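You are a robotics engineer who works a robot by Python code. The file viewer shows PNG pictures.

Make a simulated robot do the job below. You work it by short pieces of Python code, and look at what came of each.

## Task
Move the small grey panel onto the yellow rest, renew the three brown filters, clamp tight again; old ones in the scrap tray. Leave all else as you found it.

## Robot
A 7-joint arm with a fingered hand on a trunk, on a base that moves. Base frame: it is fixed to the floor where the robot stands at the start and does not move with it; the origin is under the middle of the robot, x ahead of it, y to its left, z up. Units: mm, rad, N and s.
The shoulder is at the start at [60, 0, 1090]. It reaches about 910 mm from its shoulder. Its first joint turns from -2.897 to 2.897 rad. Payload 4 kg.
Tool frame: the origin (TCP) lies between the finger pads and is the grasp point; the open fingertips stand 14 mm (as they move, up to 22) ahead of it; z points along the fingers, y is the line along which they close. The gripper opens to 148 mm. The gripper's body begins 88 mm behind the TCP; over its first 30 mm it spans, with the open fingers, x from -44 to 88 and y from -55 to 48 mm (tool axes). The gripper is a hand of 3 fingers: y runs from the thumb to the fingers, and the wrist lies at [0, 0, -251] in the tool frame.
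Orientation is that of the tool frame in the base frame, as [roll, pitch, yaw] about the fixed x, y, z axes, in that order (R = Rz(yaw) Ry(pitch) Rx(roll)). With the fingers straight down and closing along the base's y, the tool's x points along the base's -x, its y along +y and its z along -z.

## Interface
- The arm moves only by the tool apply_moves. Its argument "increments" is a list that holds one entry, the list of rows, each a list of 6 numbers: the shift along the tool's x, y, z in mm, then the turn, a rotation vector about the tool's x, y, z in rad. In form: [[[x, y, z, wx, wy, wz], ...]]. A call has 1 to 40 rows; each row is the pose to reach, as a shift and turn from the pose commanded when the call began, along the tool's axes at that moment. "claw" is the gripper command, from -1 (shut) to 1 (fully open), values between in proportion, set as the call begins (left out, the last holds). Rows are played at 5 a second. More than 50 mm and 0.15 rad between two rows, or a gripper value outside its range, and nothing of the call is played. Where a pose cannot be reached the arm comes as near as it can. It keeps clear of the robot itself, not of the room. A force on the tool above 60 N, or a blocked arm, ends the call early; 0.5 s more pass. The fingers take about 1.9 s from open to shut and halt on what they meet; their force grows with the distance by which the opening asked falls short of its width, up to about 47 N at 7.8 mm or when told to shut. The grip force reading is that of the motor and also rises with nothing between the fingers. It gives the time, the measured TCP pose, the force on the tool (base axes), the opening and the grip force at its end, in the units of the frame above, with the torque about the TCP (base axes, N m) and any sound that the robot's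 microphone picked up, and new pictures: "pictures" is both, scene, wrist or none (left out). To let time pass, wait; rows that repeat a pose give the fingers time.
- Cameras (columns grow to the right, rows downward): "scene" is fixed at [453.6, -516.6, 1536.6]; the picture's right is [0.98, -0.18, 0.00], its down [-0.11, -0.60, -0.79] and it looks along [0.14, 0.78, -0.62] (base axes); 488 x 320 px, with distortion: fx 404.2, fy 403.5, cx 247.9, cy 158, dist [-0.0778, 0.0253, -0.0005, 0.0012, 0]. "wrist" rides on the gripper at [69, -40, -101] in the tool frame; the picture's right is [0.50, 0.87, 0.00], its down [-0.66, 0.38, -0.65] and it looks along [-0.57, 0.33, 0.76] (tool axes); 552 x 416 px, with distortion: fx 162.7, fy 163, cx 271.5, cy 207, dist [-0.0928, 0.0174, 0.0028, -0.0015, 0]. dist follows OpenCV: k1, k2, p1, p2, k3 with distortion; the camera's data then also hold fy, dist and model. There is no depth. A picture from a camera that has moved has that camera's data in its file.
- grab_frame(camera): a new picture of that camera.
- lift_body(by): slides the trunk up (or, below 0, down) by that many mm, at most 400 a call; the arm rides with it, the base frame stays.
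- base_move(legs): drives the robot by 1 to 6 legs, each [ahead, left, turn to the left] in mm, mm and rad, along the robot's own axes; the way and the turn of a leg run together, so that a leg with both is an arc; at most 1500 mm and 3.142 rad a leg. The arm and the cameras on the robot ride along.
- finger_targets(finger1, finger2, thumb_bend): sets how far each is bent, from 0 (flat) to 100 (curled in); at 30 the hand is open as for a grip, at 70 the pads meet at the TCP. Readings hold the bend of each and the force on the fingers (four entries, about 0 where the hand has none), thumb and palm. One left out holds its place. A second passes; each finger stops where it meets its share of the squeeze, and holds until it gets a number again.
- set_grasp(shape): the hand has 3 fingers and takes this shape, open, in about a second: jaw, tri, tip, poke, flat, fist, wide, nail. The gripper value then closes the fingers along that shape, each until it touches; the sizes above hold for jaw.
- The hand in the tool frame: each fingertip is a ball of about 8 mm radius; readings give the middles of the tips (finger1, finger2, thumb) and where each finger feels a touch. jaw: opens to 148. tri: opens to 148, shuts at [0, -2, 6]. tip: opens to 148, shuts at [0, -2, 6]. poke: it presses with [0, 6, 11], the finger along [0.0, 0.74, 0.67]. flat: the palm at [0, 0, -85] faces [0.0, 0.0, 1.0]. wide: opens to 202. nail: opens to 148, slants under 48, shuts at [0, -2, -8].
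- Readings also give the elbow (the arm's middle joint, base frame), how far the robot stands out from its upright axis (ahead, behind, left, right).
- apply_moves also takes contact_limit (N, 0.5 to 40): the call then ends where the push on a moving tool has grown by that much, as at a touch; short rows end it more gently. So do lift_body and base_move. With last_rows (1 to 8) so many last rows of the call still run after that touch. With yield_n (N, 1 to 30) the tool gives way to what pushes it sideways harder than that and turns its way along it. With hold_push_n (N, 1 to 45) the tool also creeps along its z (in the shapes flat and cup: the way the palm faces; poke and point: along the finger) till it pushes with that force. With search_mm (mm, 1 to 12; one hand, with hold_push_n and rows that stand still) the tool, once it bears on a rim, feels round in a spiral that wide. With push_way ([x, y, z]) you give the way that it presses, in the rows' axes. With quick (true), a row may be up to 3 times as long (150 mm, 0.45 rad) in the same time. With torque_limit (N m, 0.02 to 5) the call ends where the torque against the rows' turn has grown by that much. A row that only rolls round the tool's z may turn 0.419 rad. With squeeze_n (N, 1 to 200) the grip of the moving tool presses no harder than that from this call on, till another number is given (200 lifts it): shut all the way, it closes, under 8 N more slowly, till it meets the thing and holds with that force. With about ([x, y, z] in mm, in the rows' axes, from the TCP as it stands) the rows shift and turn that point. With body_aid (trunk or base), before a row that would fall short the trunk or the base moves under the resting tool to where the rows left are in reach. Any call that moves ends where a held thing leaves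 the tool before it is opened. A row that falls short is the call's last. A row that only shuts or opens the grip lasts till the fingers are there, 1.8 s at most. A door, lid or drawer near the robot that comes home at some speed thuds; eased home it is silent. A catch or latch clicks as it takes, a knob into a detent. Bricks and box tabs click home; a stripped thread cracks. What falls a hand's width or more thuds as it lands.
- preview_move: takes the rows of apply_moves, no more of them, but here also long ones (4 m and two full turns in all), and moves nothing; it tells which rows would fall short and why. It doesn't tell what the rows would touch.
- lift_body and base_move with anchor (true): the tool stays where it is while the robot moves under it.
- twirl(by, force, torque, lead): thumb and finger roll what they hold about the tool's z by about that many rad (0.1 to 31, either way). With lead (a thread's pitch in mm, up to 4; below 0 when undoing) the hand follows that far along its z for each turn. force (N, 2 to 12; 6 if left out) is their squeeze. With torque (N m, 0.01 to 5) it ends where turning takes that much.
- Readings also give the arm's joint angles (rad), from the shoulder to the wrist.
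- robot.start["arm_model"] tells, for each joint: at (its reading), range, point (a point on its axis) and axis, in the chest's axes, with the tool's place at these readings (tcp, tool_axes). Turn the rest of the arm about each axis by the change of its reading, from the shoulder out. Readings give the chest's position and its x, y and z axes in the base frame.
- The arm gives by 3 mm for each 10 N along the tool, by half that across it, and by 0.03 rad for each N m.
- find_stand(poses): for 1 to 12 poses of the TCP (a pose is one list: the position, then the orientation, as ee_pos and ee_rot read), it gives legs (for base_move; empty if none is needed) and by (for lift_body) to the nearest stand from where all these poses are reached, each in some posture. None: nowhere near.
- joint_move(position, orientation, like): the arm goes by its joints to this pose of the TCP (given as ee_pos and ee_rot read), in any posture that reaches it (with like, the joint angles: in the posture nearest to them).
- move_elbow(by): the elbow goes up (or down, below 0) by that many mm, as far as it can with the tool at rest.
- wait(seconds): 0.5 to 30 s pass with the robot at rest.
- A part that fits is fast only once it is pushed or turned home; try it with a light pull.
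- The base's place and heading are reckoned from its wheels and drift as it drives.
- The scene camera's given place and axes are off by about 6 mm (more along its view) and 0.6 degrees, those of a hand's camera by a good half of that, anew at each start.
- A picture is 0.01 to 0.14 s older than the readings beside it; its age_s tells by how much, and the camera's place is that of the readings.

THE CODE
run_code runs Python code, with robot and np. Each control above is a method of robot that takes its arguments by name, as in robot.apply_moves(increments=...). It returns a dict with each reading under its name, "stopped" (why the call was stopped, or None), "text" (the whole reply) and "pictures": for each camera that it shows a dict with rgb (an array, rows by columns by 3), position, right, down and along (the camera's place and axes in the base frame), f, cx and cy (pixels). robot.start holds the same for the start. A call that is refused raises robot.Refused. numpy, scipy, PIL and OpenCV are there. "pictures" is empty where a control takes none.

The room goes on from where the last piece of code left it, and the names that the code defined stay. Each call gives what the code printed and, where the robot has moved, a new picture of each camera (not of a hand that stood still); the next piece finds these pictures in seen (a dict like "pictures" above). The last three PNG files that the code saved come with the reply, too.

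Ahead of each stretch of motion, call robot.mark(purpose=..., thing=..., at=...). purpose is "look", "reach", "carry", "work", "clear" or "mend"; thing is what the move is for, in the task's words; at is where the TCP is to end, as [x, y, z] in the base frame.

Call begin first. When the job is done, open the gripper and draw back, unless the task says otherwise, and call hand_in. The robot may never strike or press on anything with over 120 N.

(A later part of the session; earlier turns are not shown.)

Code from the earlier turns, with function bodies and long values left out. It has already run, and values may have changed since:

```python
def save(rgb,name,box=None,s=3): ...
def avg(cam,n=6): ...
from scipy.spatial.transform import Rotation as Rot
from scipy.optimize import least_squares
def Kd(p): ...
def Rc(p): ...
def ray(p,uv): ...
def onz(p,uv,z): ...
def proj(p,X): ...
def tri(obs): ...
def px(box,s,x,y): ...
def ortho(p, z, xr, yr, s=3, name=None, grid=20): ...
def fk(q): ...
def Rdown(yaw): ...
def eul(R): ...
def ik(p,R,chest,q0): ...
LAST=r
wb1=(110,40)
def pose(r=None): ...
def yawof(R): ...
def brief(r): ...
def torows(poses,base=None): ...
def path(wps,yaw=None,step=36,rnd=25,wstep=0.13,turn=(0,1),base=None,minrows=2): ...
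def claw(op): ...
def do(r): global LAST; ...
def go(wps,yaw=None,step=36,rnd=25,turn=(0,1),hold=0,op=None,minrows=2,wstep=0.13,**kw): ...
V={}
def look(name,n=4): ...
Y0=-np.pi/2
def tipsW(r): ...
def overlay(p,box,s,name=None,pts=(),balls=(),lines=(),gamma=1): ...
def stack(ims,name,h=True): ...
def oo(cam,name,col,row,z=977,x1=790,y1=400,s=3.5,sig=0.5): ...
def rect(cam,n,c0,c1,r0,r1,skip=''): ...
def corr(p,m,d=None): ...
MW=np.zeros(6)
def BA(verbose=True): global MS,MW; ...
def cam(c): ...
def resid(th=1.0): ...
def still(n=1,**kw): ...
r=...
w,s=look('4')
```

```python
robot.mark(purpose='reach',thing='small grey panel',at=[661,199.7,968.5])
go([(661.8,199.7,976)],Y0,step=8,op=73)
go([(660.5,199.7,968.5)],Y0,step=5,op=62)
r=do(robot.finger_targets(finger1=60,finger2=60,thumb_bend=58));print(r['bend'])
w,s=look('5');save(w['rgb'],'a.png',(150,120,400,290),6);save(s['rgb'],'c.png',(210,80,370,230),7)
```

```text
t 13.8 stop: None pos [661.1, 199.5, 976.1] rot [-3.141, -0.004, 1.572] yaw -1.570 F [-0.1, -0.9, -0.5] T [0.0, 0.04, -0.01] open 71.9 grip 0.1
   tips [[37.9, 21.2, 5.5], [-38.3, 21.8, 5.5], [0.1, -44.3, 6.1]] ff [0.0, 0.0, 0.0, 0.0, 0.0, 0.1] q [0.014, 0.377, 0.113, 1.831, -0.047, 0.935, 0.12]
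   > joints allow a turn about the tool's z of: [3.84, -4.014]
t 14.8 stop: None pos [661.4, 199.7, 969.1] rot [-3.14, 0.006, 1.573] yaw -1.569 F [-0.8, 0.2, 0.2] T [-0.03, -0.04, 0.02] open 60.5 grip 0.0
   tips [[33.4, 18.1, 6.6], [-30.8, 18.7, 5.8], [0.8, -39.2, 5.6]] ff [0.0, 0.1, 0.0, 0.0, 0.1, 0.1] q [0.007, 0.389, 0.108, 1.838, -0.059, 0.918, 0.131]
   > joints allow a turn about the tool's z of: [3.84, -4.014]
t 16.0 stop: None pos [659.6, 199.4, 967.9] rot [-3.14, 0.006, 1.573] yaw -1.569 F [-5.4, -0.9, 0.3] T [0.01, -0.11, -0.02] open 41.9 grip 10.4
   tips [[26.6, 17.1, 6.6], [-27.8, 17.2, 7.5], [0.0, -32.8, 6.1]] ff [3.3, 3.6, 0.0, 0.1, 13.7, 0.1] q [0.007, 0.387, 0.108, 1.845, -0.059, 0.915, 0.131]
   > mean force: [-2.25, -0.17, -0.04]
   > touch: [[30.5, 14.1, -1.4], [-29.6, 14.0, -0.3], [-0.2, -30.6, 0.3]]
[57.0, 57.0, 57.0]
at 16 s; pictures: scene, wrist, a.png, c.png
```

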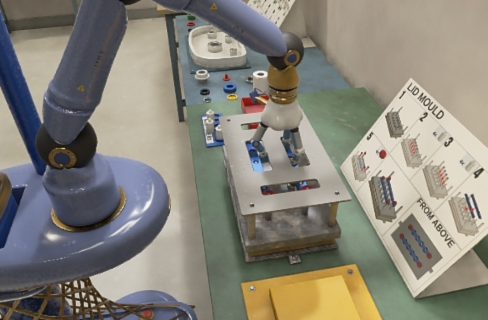

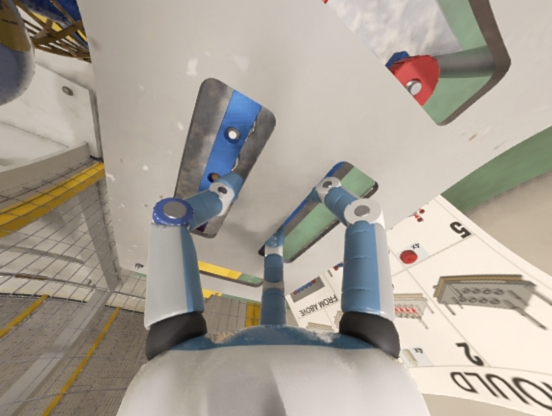

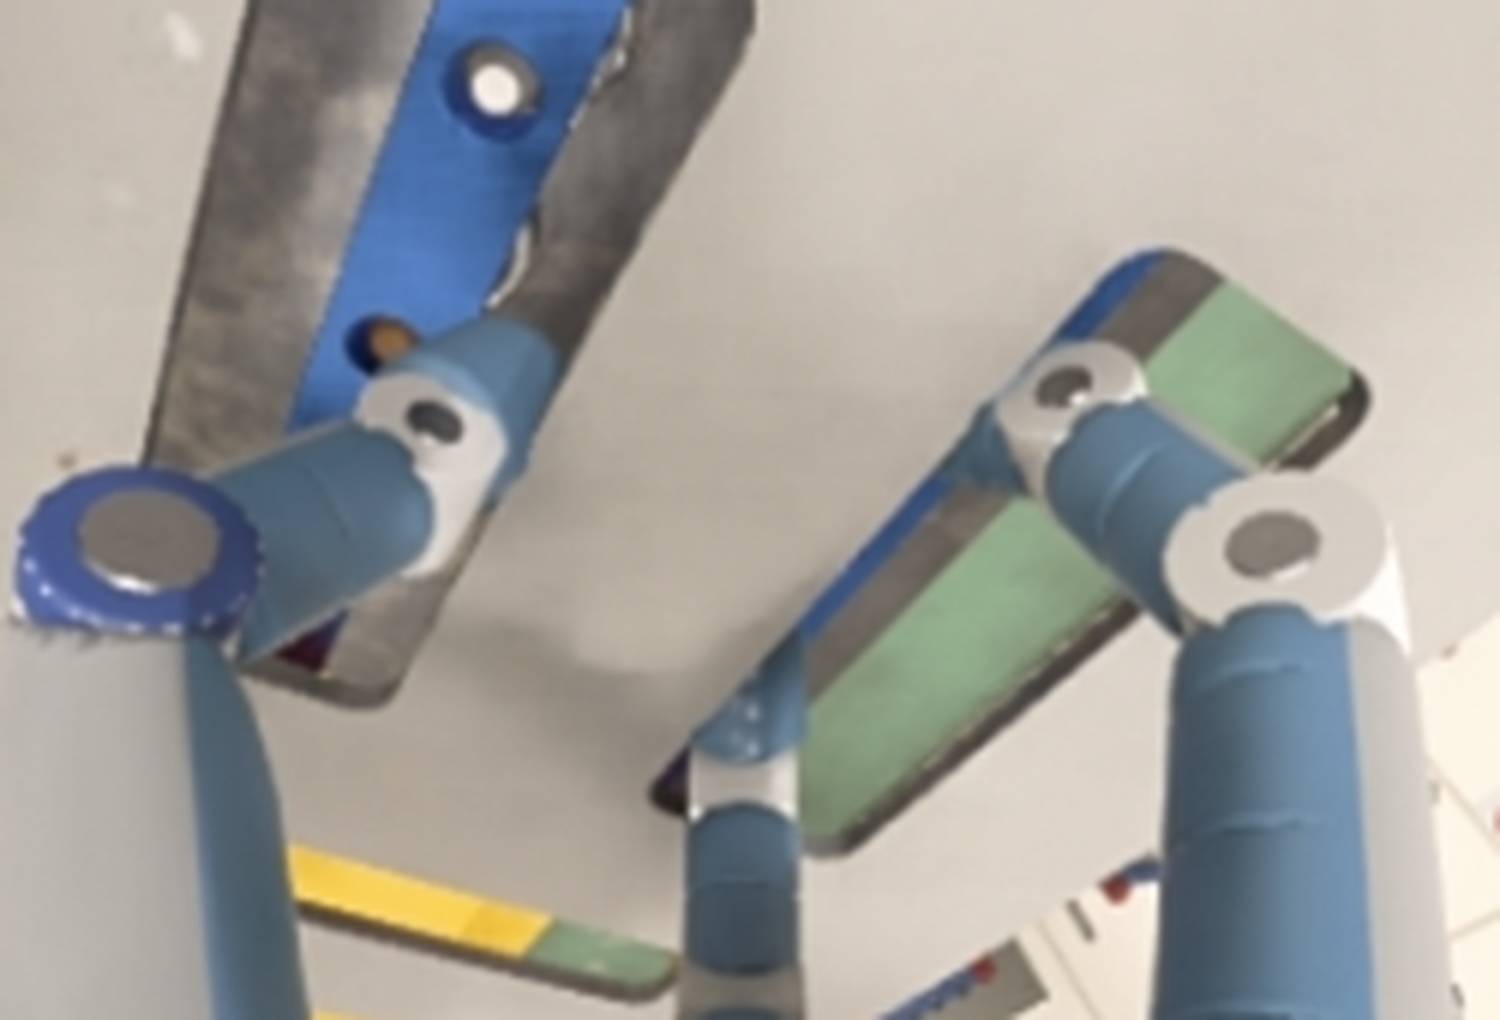

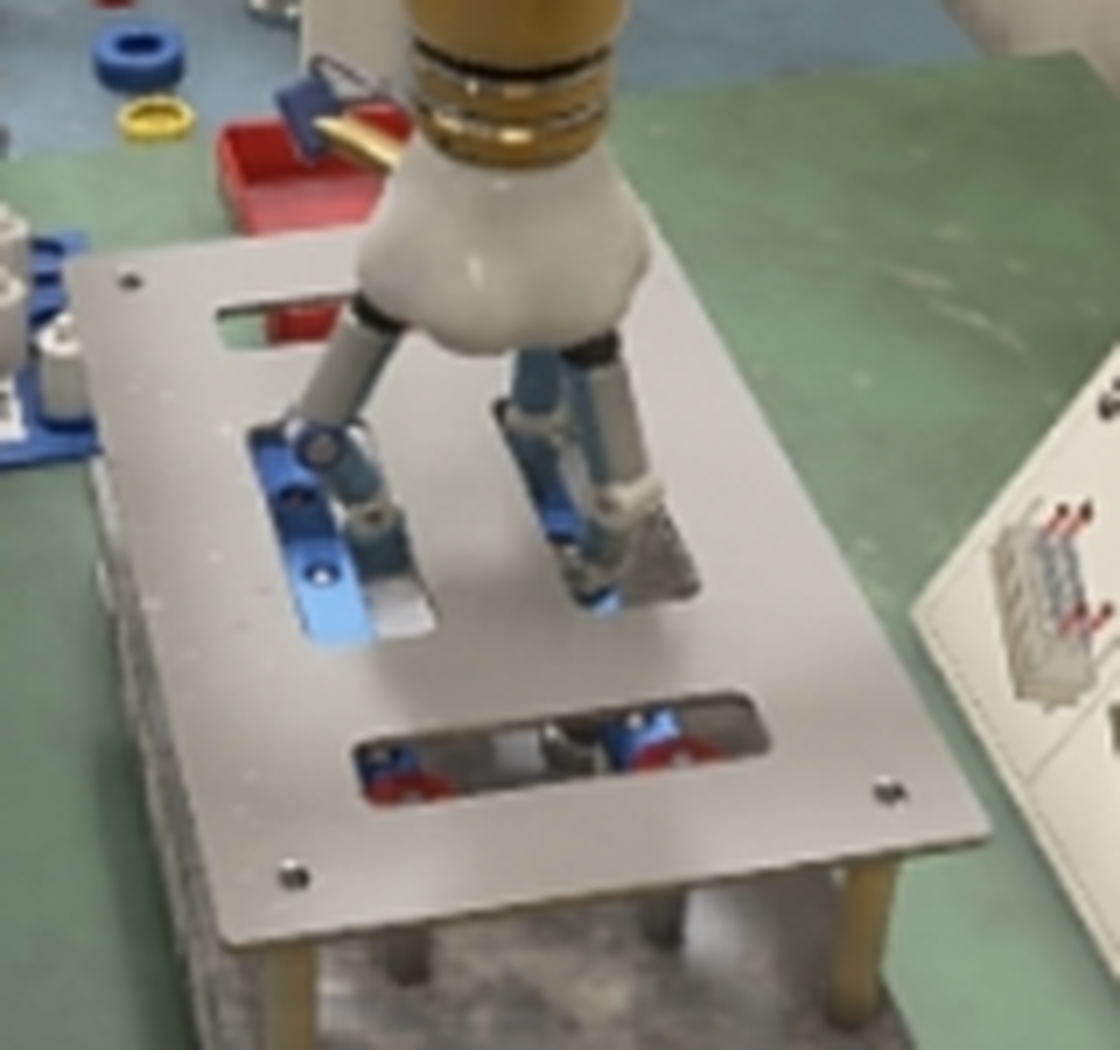

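```python
robot.mark(purpose='carry',thing='small grey panel',at=[659,199.5,1005])
r=do(robot.apply_moves(increments=[[[0,-1.2,-z,0,0,0] for z in (2,5,9,14,21,29,35,37)]]));print(r['bend'])
w,s=look('6');save(w['rgb'],'a.png',None,2.5);save(s['rgb'],'c.png',(210,70,370,270),6)
```

```text
t 17.9 stop: None pos [662.1, 199.9, 1007.2] rot [3.141, 0.006, 1.573] yaw -1.569 F [-1.0, 0.4, -8.5] T [-0.03, -0.07, -0.02] open 44.7 grip 5.6
   tips [[28.3, 16.7, 7.3], [-27.8, 17.2, 7.5], [0.1, -34.6, 6.6]] ff [3.3, 2.9, 0.0, 0.1, 6.2, 0.0] q [0.009, 0.333, 0.112, 1.792, -0.051, 1.019, 0.124]
   > touch: [[30.4, 12.9, 1.7], [-29.4, 13.5, 1.2], [-0.4, -31.1, 2.0]]
   > joints allow a turn about the tool's z of: [3.84, -4.014]
[56.0, 57.0, 56.0]
at 18 s; pictures: scene, wrist, a.png, c.png
```

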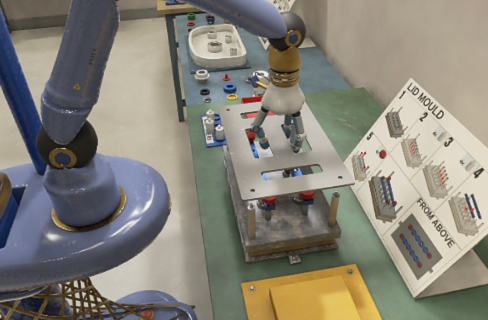

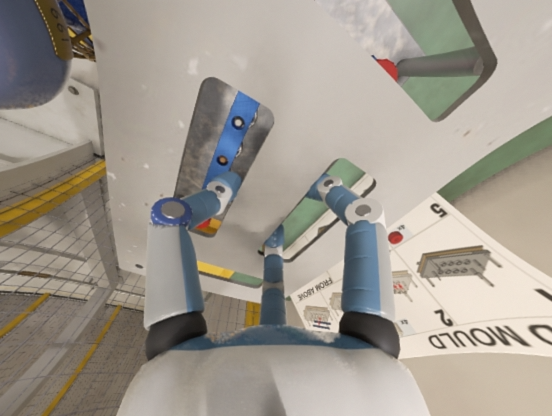

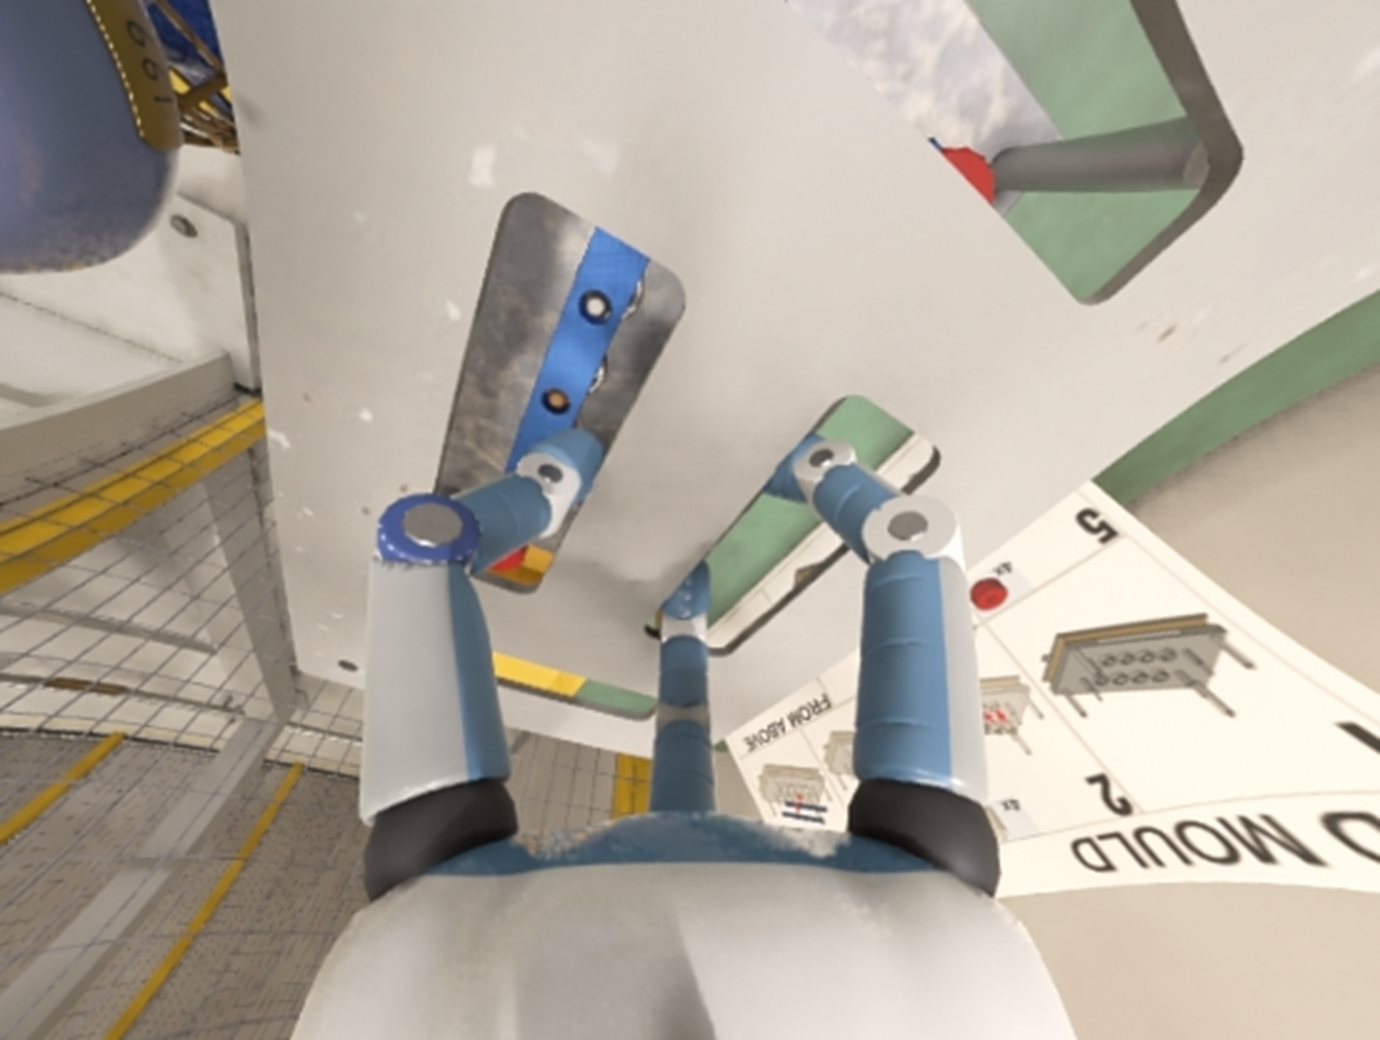

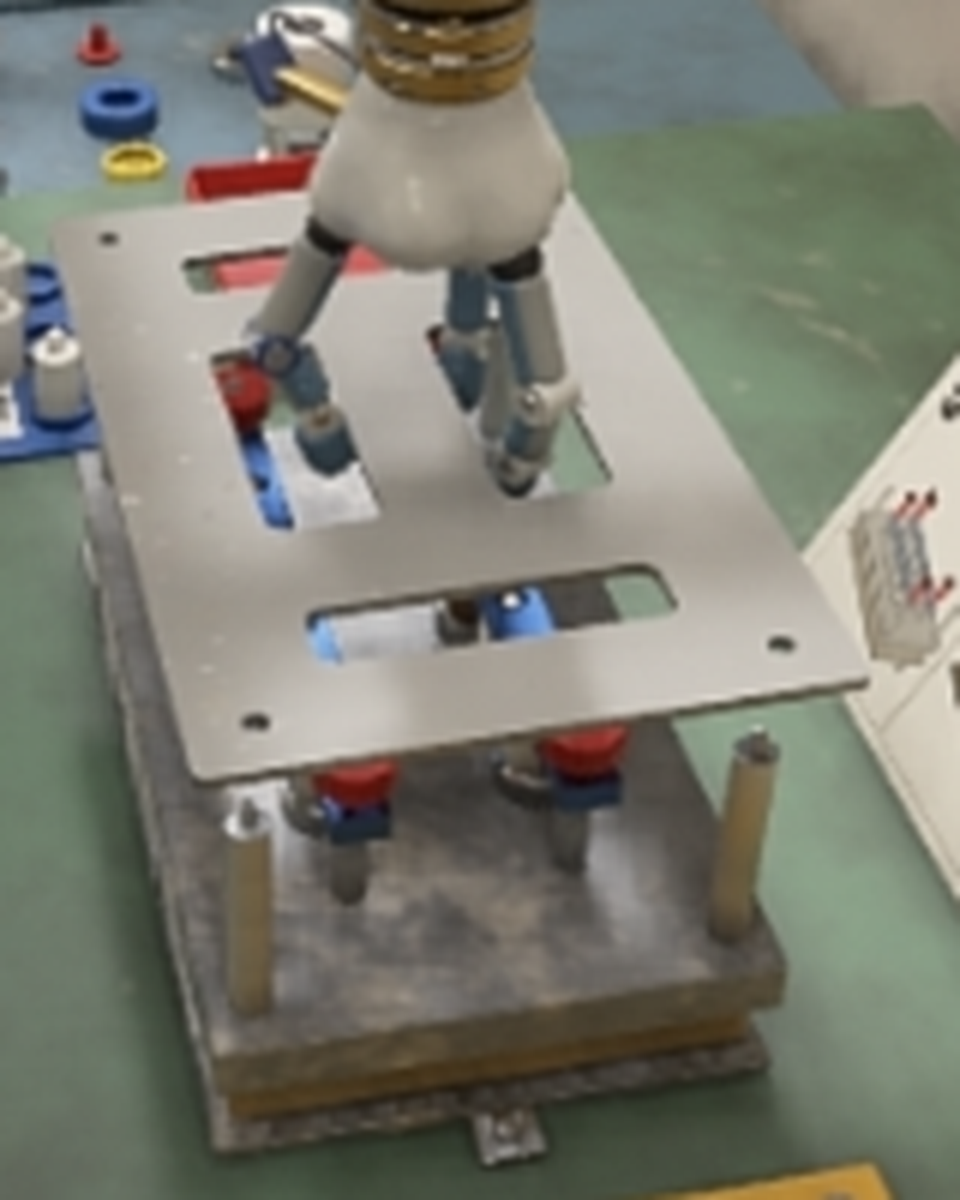

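```python
S=cam('S');b=(210,70)
obs=[px(b,6,256,722),px(b,6,781,644),px(b,6,108,238)];loc=np.array([[-87,-157,0],[87,-157,0],[-87,157,0.]])
w6=cam(V['6'][0])
def f(x):
    R=Rot.from_rotvec(x[3:]).as_matrix();P=loc@R.T+x[:3]
    return np.r_[(proj(S,P)-obs).ravel(),proj(w6,P[0])[0]-px((0,0),2.5,348,665)]
s_=least_squares(f,[650,200,1010,0,0,0]);print(s_.x.round(3),s_.fun.round(2))
for z in (0,150): print(onz(cam('0'),(545/3,0),z).round(),onz(cam('0'),(485/3,375/3),z).round())
print(tri([(cam('0'),(178,20)),(cam('1'),(143,20))]))
ortho(cam('1'),856,(440,900),(-460,60),2.5,'b.png')
```

```text
[ 652.396  201.667 1009.941   -0.024   -0.013    0.006] [ 0.69  0.06 -0.14 -0.02  0.05 -0.   -0.31 -0.16]
[ 163. -731.   -0.] [ 866. -734.    0.]
[ 171. -663.  150.] [ 789. -666.  150.]
(array([ 323.35496987, -241.99183405,  952.01872904]), [107.42371935215085, 107.42371935215094])
at 18 s; pictures: b.png
```

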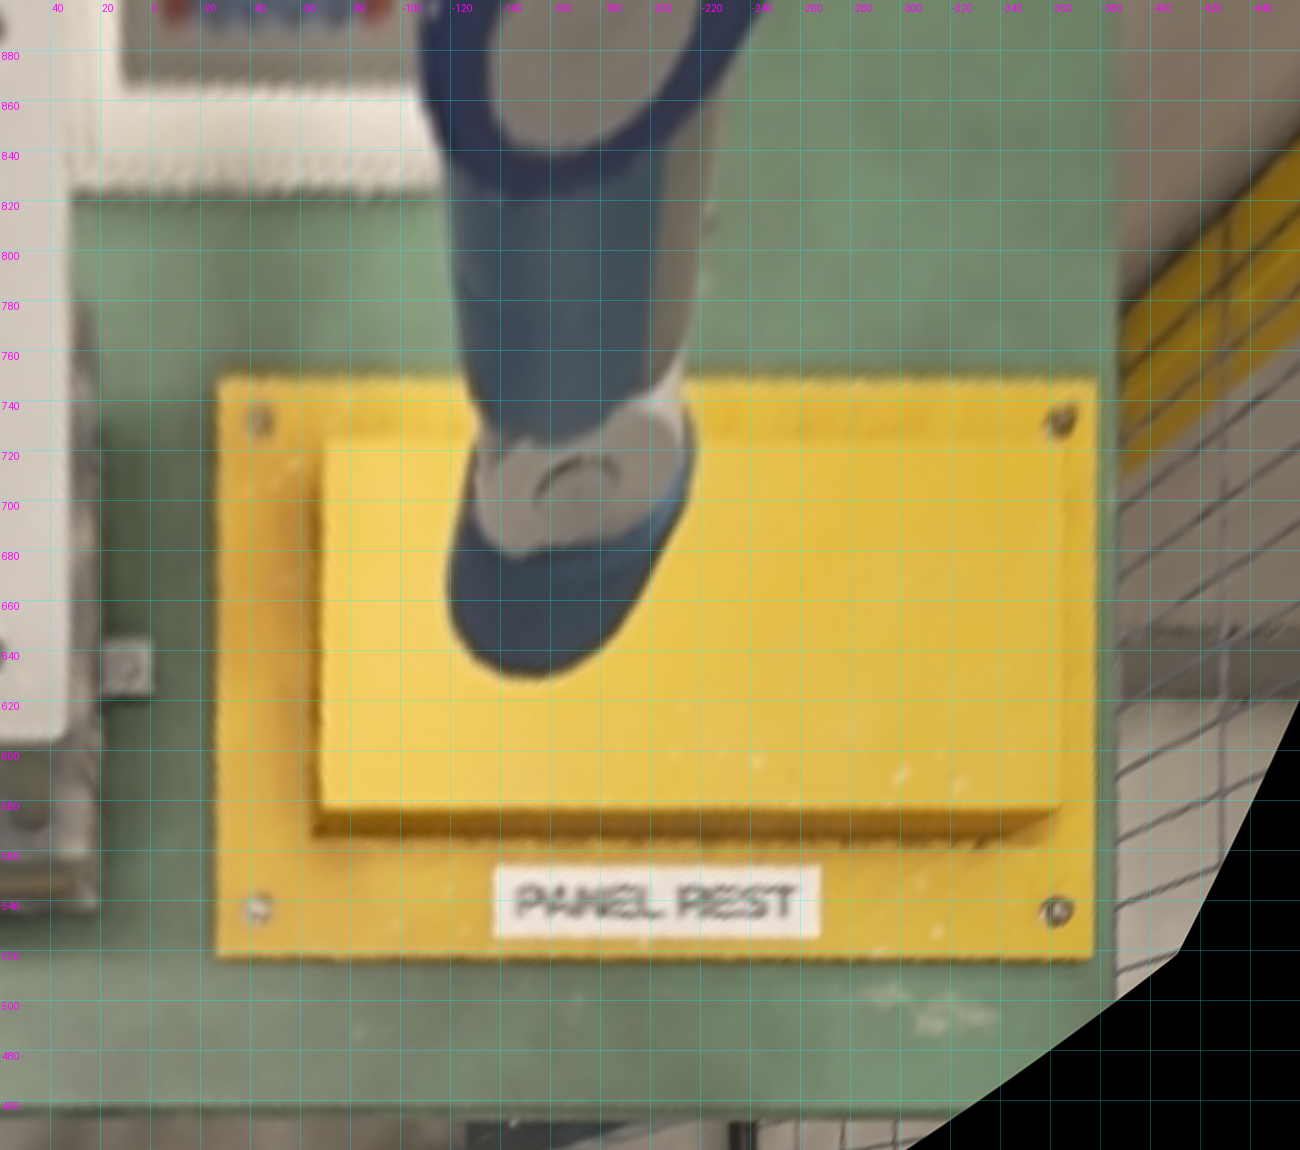

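```python
robot.mark(purpose='carry',thing='small grey panel',at=[660.7,-218.8,871])
ps=path([(661,160,1020),(660.7,-218.8,1015),(660.7,-218.8,888)],Y0,step=28,rnd=55)
print(len(ps),robot.preview_move(increments=[torows(ps)])['text'])
go([(661,160,1020),(660.7,-218.8,1015),(660.7,-218.8,888)],Y0,step=28,rnd=55)
if LAST['stopped'] is None:
    go([(660.7,-218.8,864)],Y0,step=4,contact_limit=3)
w,s=look('7');save(w['rgb'],'a.png',None,2.5);save(s['rgb'],'c.png',(210,150,420,320),6)
```

```text
21 every row is in reach
fingertips at the last pose, as now bent (base frame): [[675.0, -191.0, 880.0], [675.0, -246.0, 880.0], [623.0, -219.0, 880.0]]
t 23.3 stop: None pos [658.5, -219.8, 889.4] rot [-3.141, 0.003, 1.571] yaw -1.571 F [0.0, -0.1, -8.1] T [0.0, -0.07, -0.03] open 45.5 grip 6.4
   tips [[28.3, 16.7, 7.3], [-27.8, 17.2, 7.5], [0.1, -35.7, 6.9]] ff [3.7, 3.2, 0.1, 0.0, 6.8, 0.1] q [0.691, 0.885, -0.056, 1.227, 0.051, 1.03, -0.752]
   > touch: [[29.6, 12.9, 3.1], [-30.1, 13.5, 1.1], [0.1, -32.0, 3.4]]
   > joints allow a turn about the tool's z of: [4.189, -2.618]
t 25.3 stop: stopped in row 7: the force on the tool changed by as much as was asked; the commanded pose now lies on the row's line, as far along as the tool got pos [660.2, -218.0, 874.1] rot [-3.141, 0.001, 1.573] yaw -1.569 F [-0.3, -0.4, 1.5] T [-0.02, -0.01, -0.02] open 44.8 grip 0.7
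   tips [[28.1, 16.1, 6.6], [-28.5, 16.3, 7.0], [0.1, -35.7, 6.9]] ff [0.0, 0.4, 0.1, 0.1, 0.2, 0.0] q [0.689, 0.909, -0.054, 1.227, 0.051, 1.005, -0.75]
   > touch: [-, [-30.5, 12.4, 15.8], -]
   > joints allow a turn about the tool's z of: [4.189, -2.793]
   > stopped in row 7: the force on the tool changed by as much as was asked; the commanded pose now lies on the row's line, as far along as the tool got
at 25 s; pictures: scene, wrist, a.png, c.png
```

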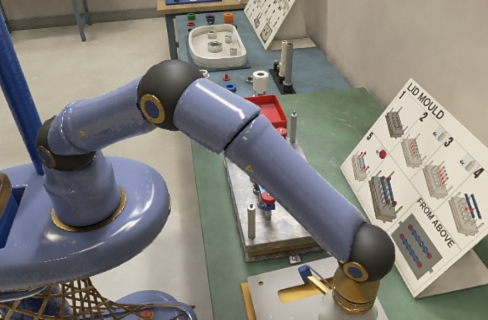

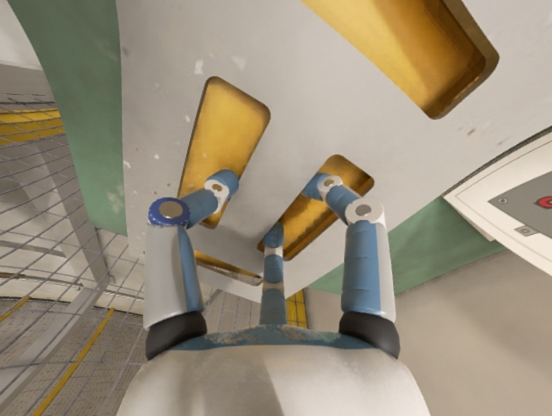

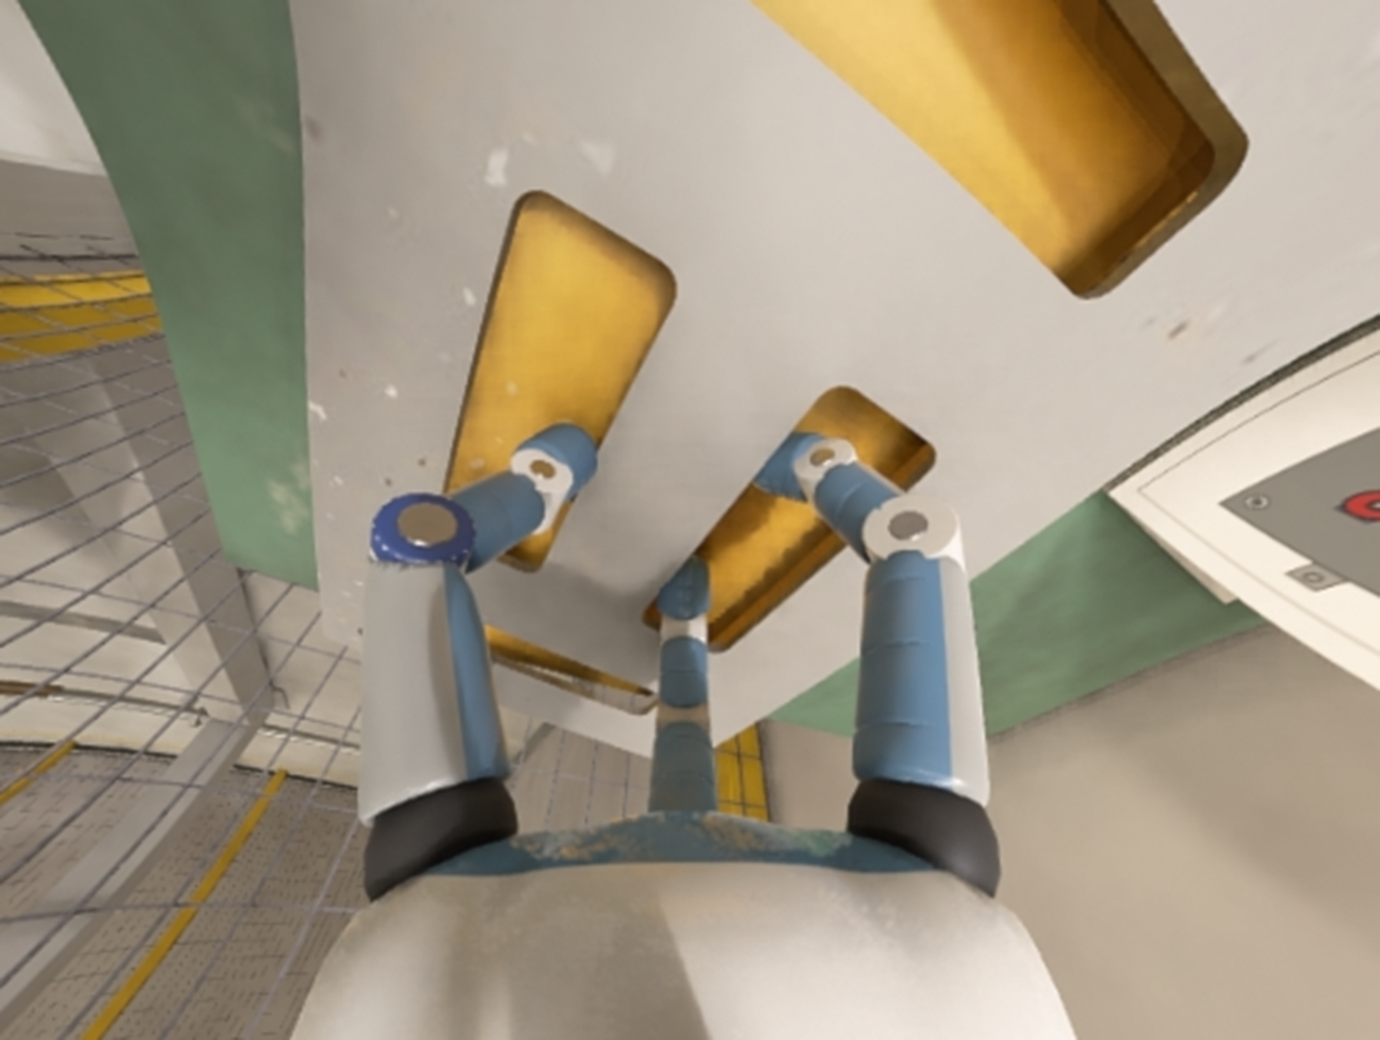

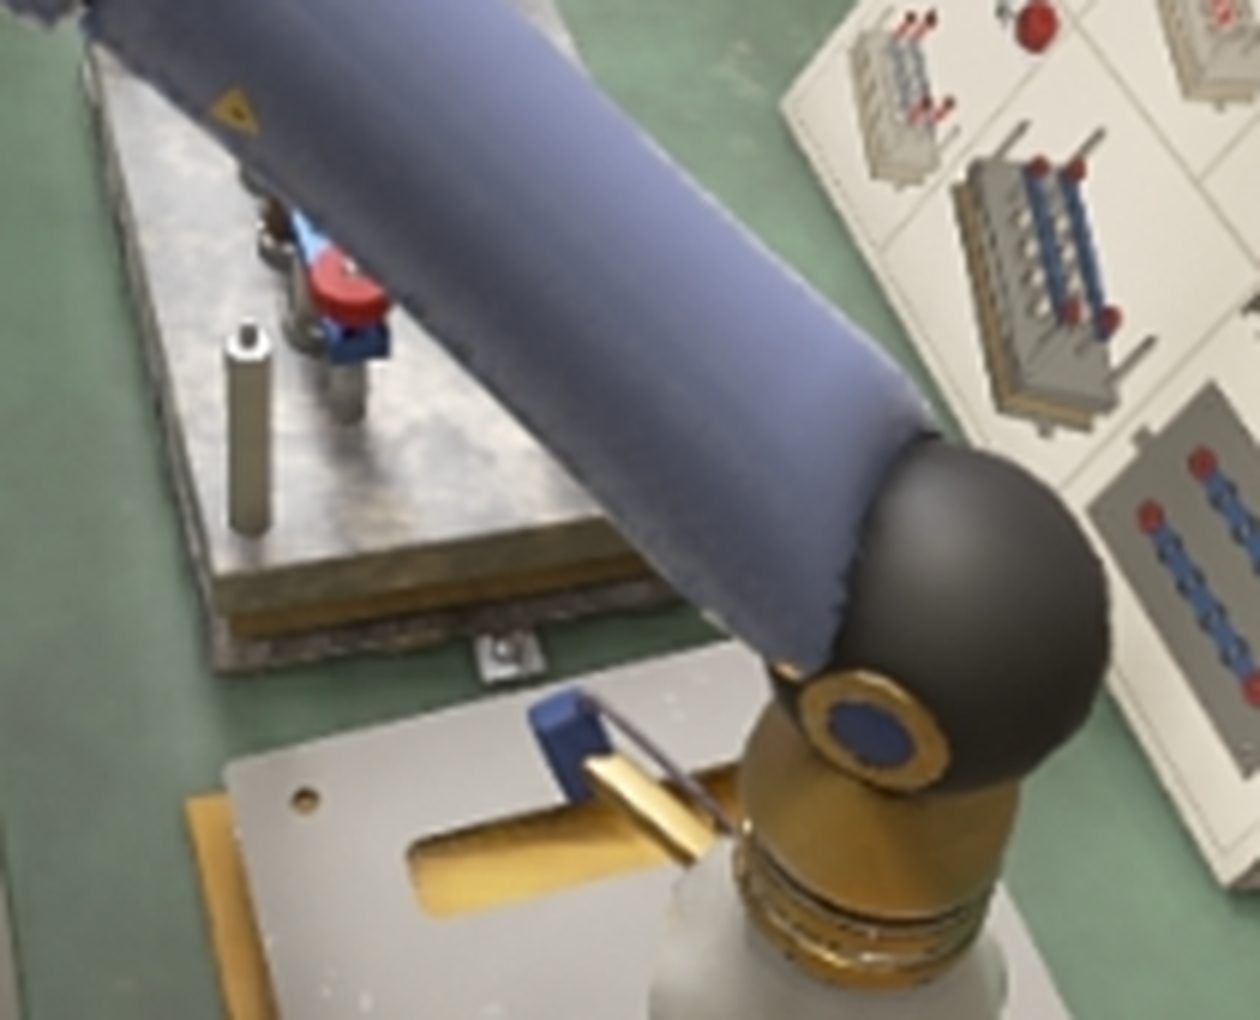

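```python
robot.mark(purpose='clear',thing='small grey panel',at=[660.5,-218,875])
r=do(robot.apply_moves(increments=[[[0,0,-1,0,0,0]]],claw=claw(58)))
r=do(robot.apply_moves(increments=[[[0,0,0,0,0,0]]],claw=claw(74)))
w,s=look('8');ortho(cam(w),862.5,(500,800),(-420,0),3.3,'a.png');save(s['rgb'],'c.png',(210,150,420,320),6)
```

```text
t 26.6 stop: None pos [659.5, -218.5, 873.4] rot [-3.14, 0.003, 1.573] yaw -1.569 F [-0.7, 0.5, 0.3] T [0.01, -0.02, -0.05] open 60.0 grip 0.0
   tips [[31.8, 18.6, 5.4], [-31.9, 18.9, 4.7], [-0.1, -37.0, 6.6]] ff [0.1, 0.1, 0.0, 0.0, 0.0, 0.1] q [0.689, 0.911, -0.056, 1.229, 0.049, 1.005, -0.749]
   > joints allow a turn about the tool's z of: [4.189, -2.793]
t 27.4 stop: None pos [659.6, -218.6, 873.3] rot [-3.14, 0.003, 1.571] yaw -1.571 F [0.4, -0.4, 0.9] T [0.03, -0.03, -0.01] open 74.4 grip 0.1
   tips [[39.0, 23.1, 6.1], [-38.5, 23.4, 4.8], [0.3, -45.0, 5.6]] ff [0.0, 0.0, 0.0, 0.0, 0.1, 0.0] q [0.689, 0.911, -0.056, 1.229, 0.049, 1.004, -0.749]
   > mean force: [-0.22, -0.06, -0.1]
   > joints allow a turn about the tool's z of: [4.189, -2.793]
at 27 s; pictures: scene, wrist, a.png, c.png
```

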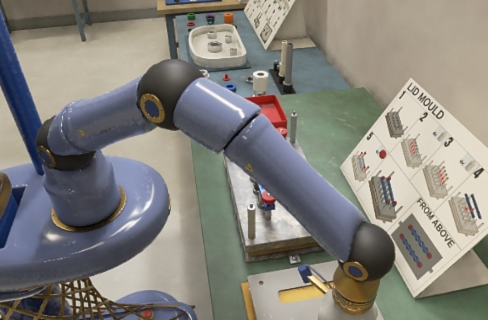

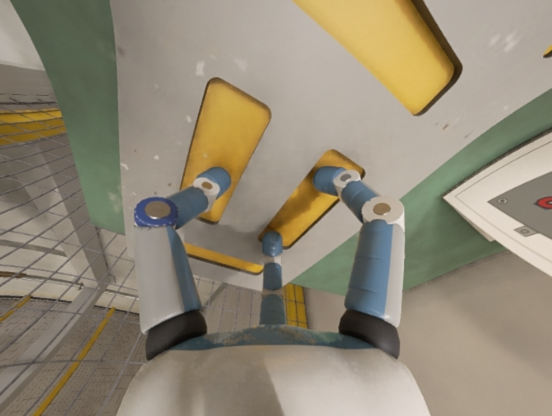

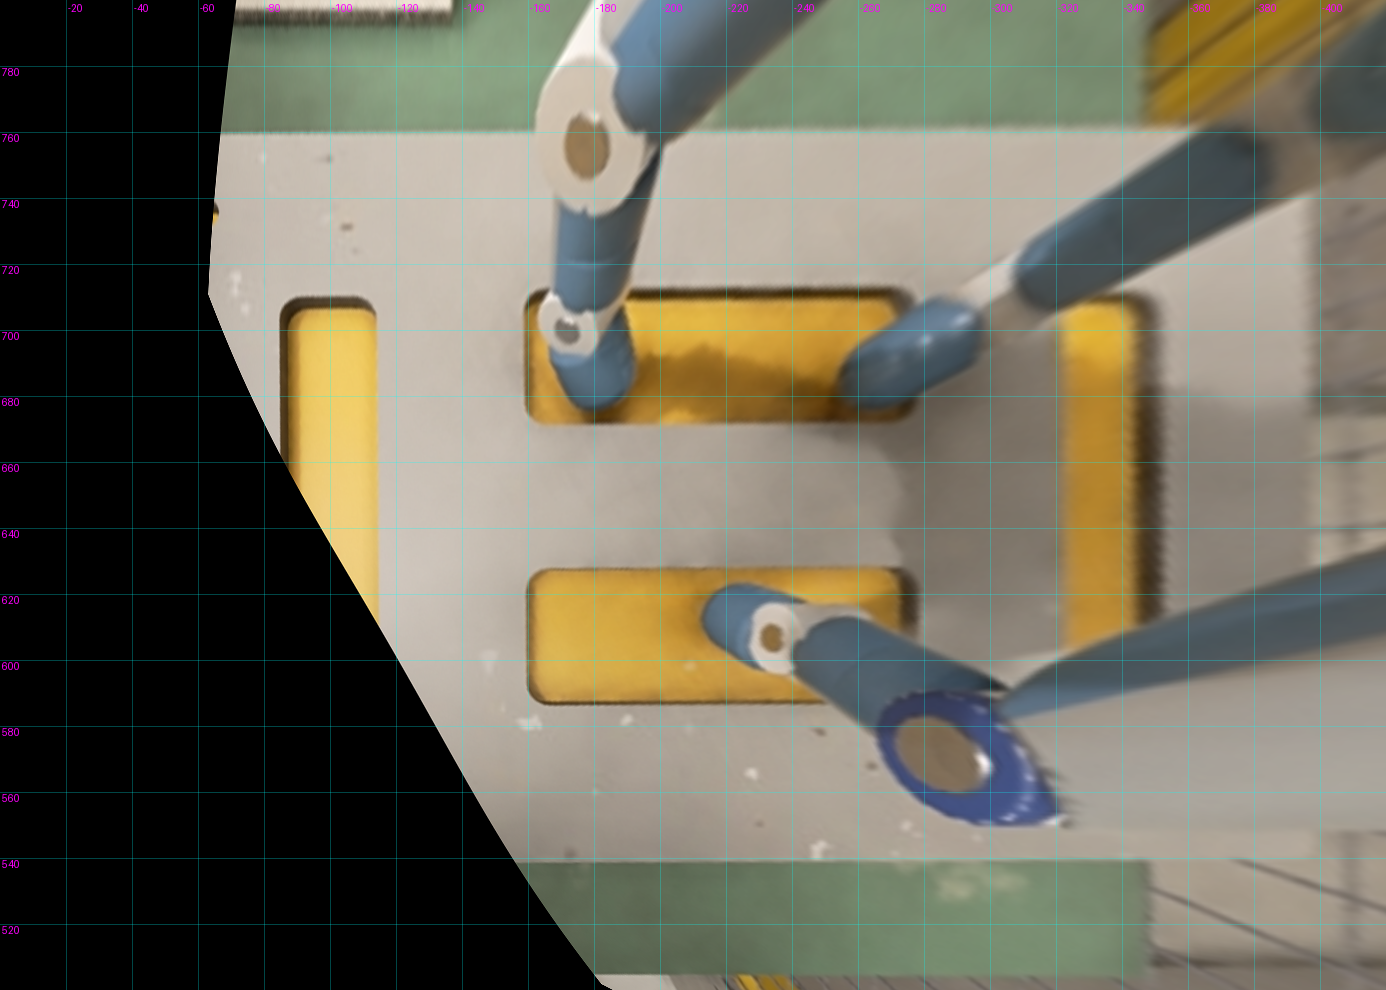

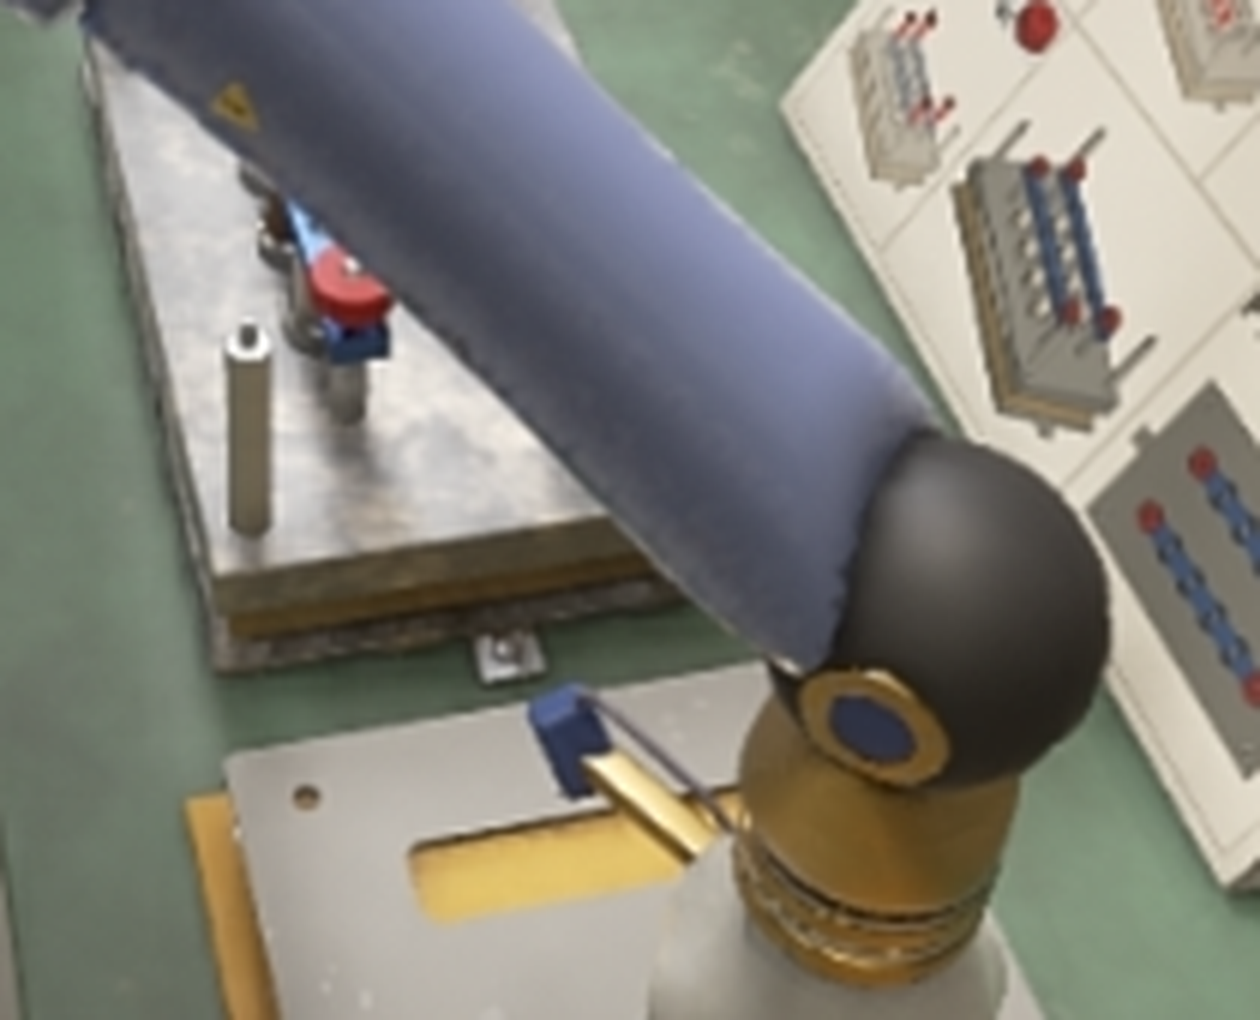

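```python
def toolcam(w):
    c=cam(w);p,R=pose(w['r']);q=dict(c);q['position']=R.T@(c['position']-p)
    for k in('right','down','along'): q[k]=R.T@c[k]
    return q
NOM=dict(V['2'][0]);NOM.update(position=np.array([69.,-40,-101]),right=np.array([.5,.866,0]),down=np.array([-.655,.379,-.654]),along=np.array([-.566,.327,.757]))
TC=corr(NOM,MW)
def onx(uv,x):
    o,v=ray(TC,uv);return (o+v*(x-o[0])/v[0]).round(1)
for n,a,b in [('30',(153.5,209),(160.5,166)),('47',(152,209),(200,183)),('52',(161,209),(211.5,186)),('57',(173.5,210),(222,190)),('59?',(180,210),(223,187.5))]:
    print(n,onx(a,11),onx(b,9.5))
# studs seen from views 2 and 4 and the scene
w2=cam('2');w4=cam(V['4'][0]);w3=cam(V['3'][0])
def po(w,col,row,z,x1=790,y1=400,s=3.5): return proj(w,[x1-row/s,y1-col/s,z])[0]
print('B2 stud top',tri([(w2,px((0,0),3,1069,261)),(w4,po(w4,322,379,974.7)),(w3,px((100,60),4,1200,98))]))
print('A2 stud top',onz(w2,px((0,0),3,834,63),957))
print('A1 stud top',tri([(cam('S'),px((210,150),6,350,263)),(cam('1'),px(wb1,4.5,670,728))]))
save(V['6'][1]['rgb'],'a.png',(240,180,345,245),14)
```

```text
30 [ 11.  -64.  -49.5] [  9.5 -76.3 -19.2]
47 [ 11.  -64.5 -49.8] [  9.5 -53.6 -19.6]
52 [ 11.  -61.6 -48.2] [  9.5 -47.2 -18. ]
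57 [ 11.  -57.  -46.3] [  9.5 -40.7 -17.6]
59? [ 11.  -54.7 -45. ] [  9.5 -40.7 -14.9]
B2 stud top (array([690.37452586, 312.27638819, 958.71201818]), [0.5222798391668932, 0.47222720486705444, 0.1213409187052554])
A2 stud top [609.29838069 312.82263283 957.        ]
A1 stud top (array([606.27986736,  86.05574507, 957.61522384]), [0.22336395841530965, 0.2233639584152195])
at 27 s; pictures: a.png
```

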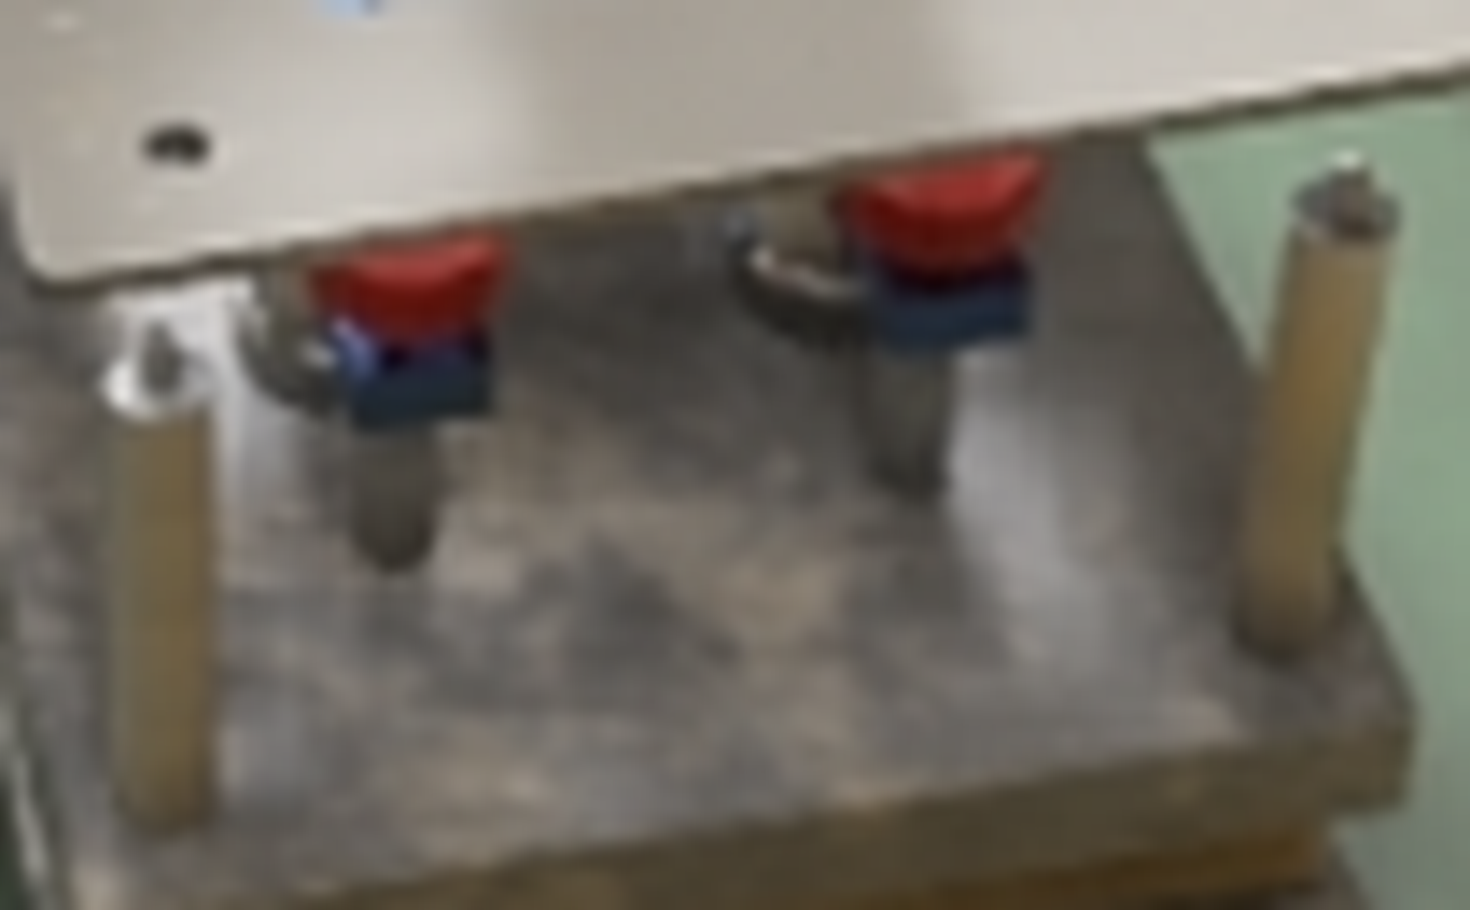

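```python
robot.mark(purpose='reach',thing='clamp nut',at=[607,86,1015])
YA=Y0-2.62
wp=[(659,-218,960),(630,-60,1035),(607,86,1015)]
ps=path(wp,YA,step=36,rnd=60,wstep=0.145,turn=(0.06,1))
print(len(ps),robot.preview_move(increments=[torows(ps)])['text'])
go(wp,YA,rnd=60,wstep=0.145,turn=(0.06,1))
w,s=look('9');save(w['rgb'],'a.png',None,3);save(s['rgb'],'c.png',(190,80,370,270),6)
```

```text
22 every row is in reach
fingertips at the last pose, as now bent (base frame): [[607.0, 40.0, 1010.0], [568.0, 108.0, 1011.0], [646.0, 108.0, 1010.0]]
t 32.2 stop: None pos [606.9, 85.5, 1016.5] rot [3.141, 0.002, -1.05] yaw 2.092 F [-0.3, 0.5, -0.5] T [0.02, -0.01, 0.01] open 74.5 grip 0.1
   tips [[39.0, 23.1, 6.1], [-38.5, 23.4, 4.8], [0.3, -45.0, 5.6]] ff [0.0, 0.0, 0.0, 0.1, 0.0, 0.0] q [-0.253, 0.22, -0.515, 1.953, 0.129, 1.002, 2.299]
   > joints allow a turn about the tool's z of: [0.698, -5.411]
at 32 s; pictures: scene, wrist, a.png, c.png
```

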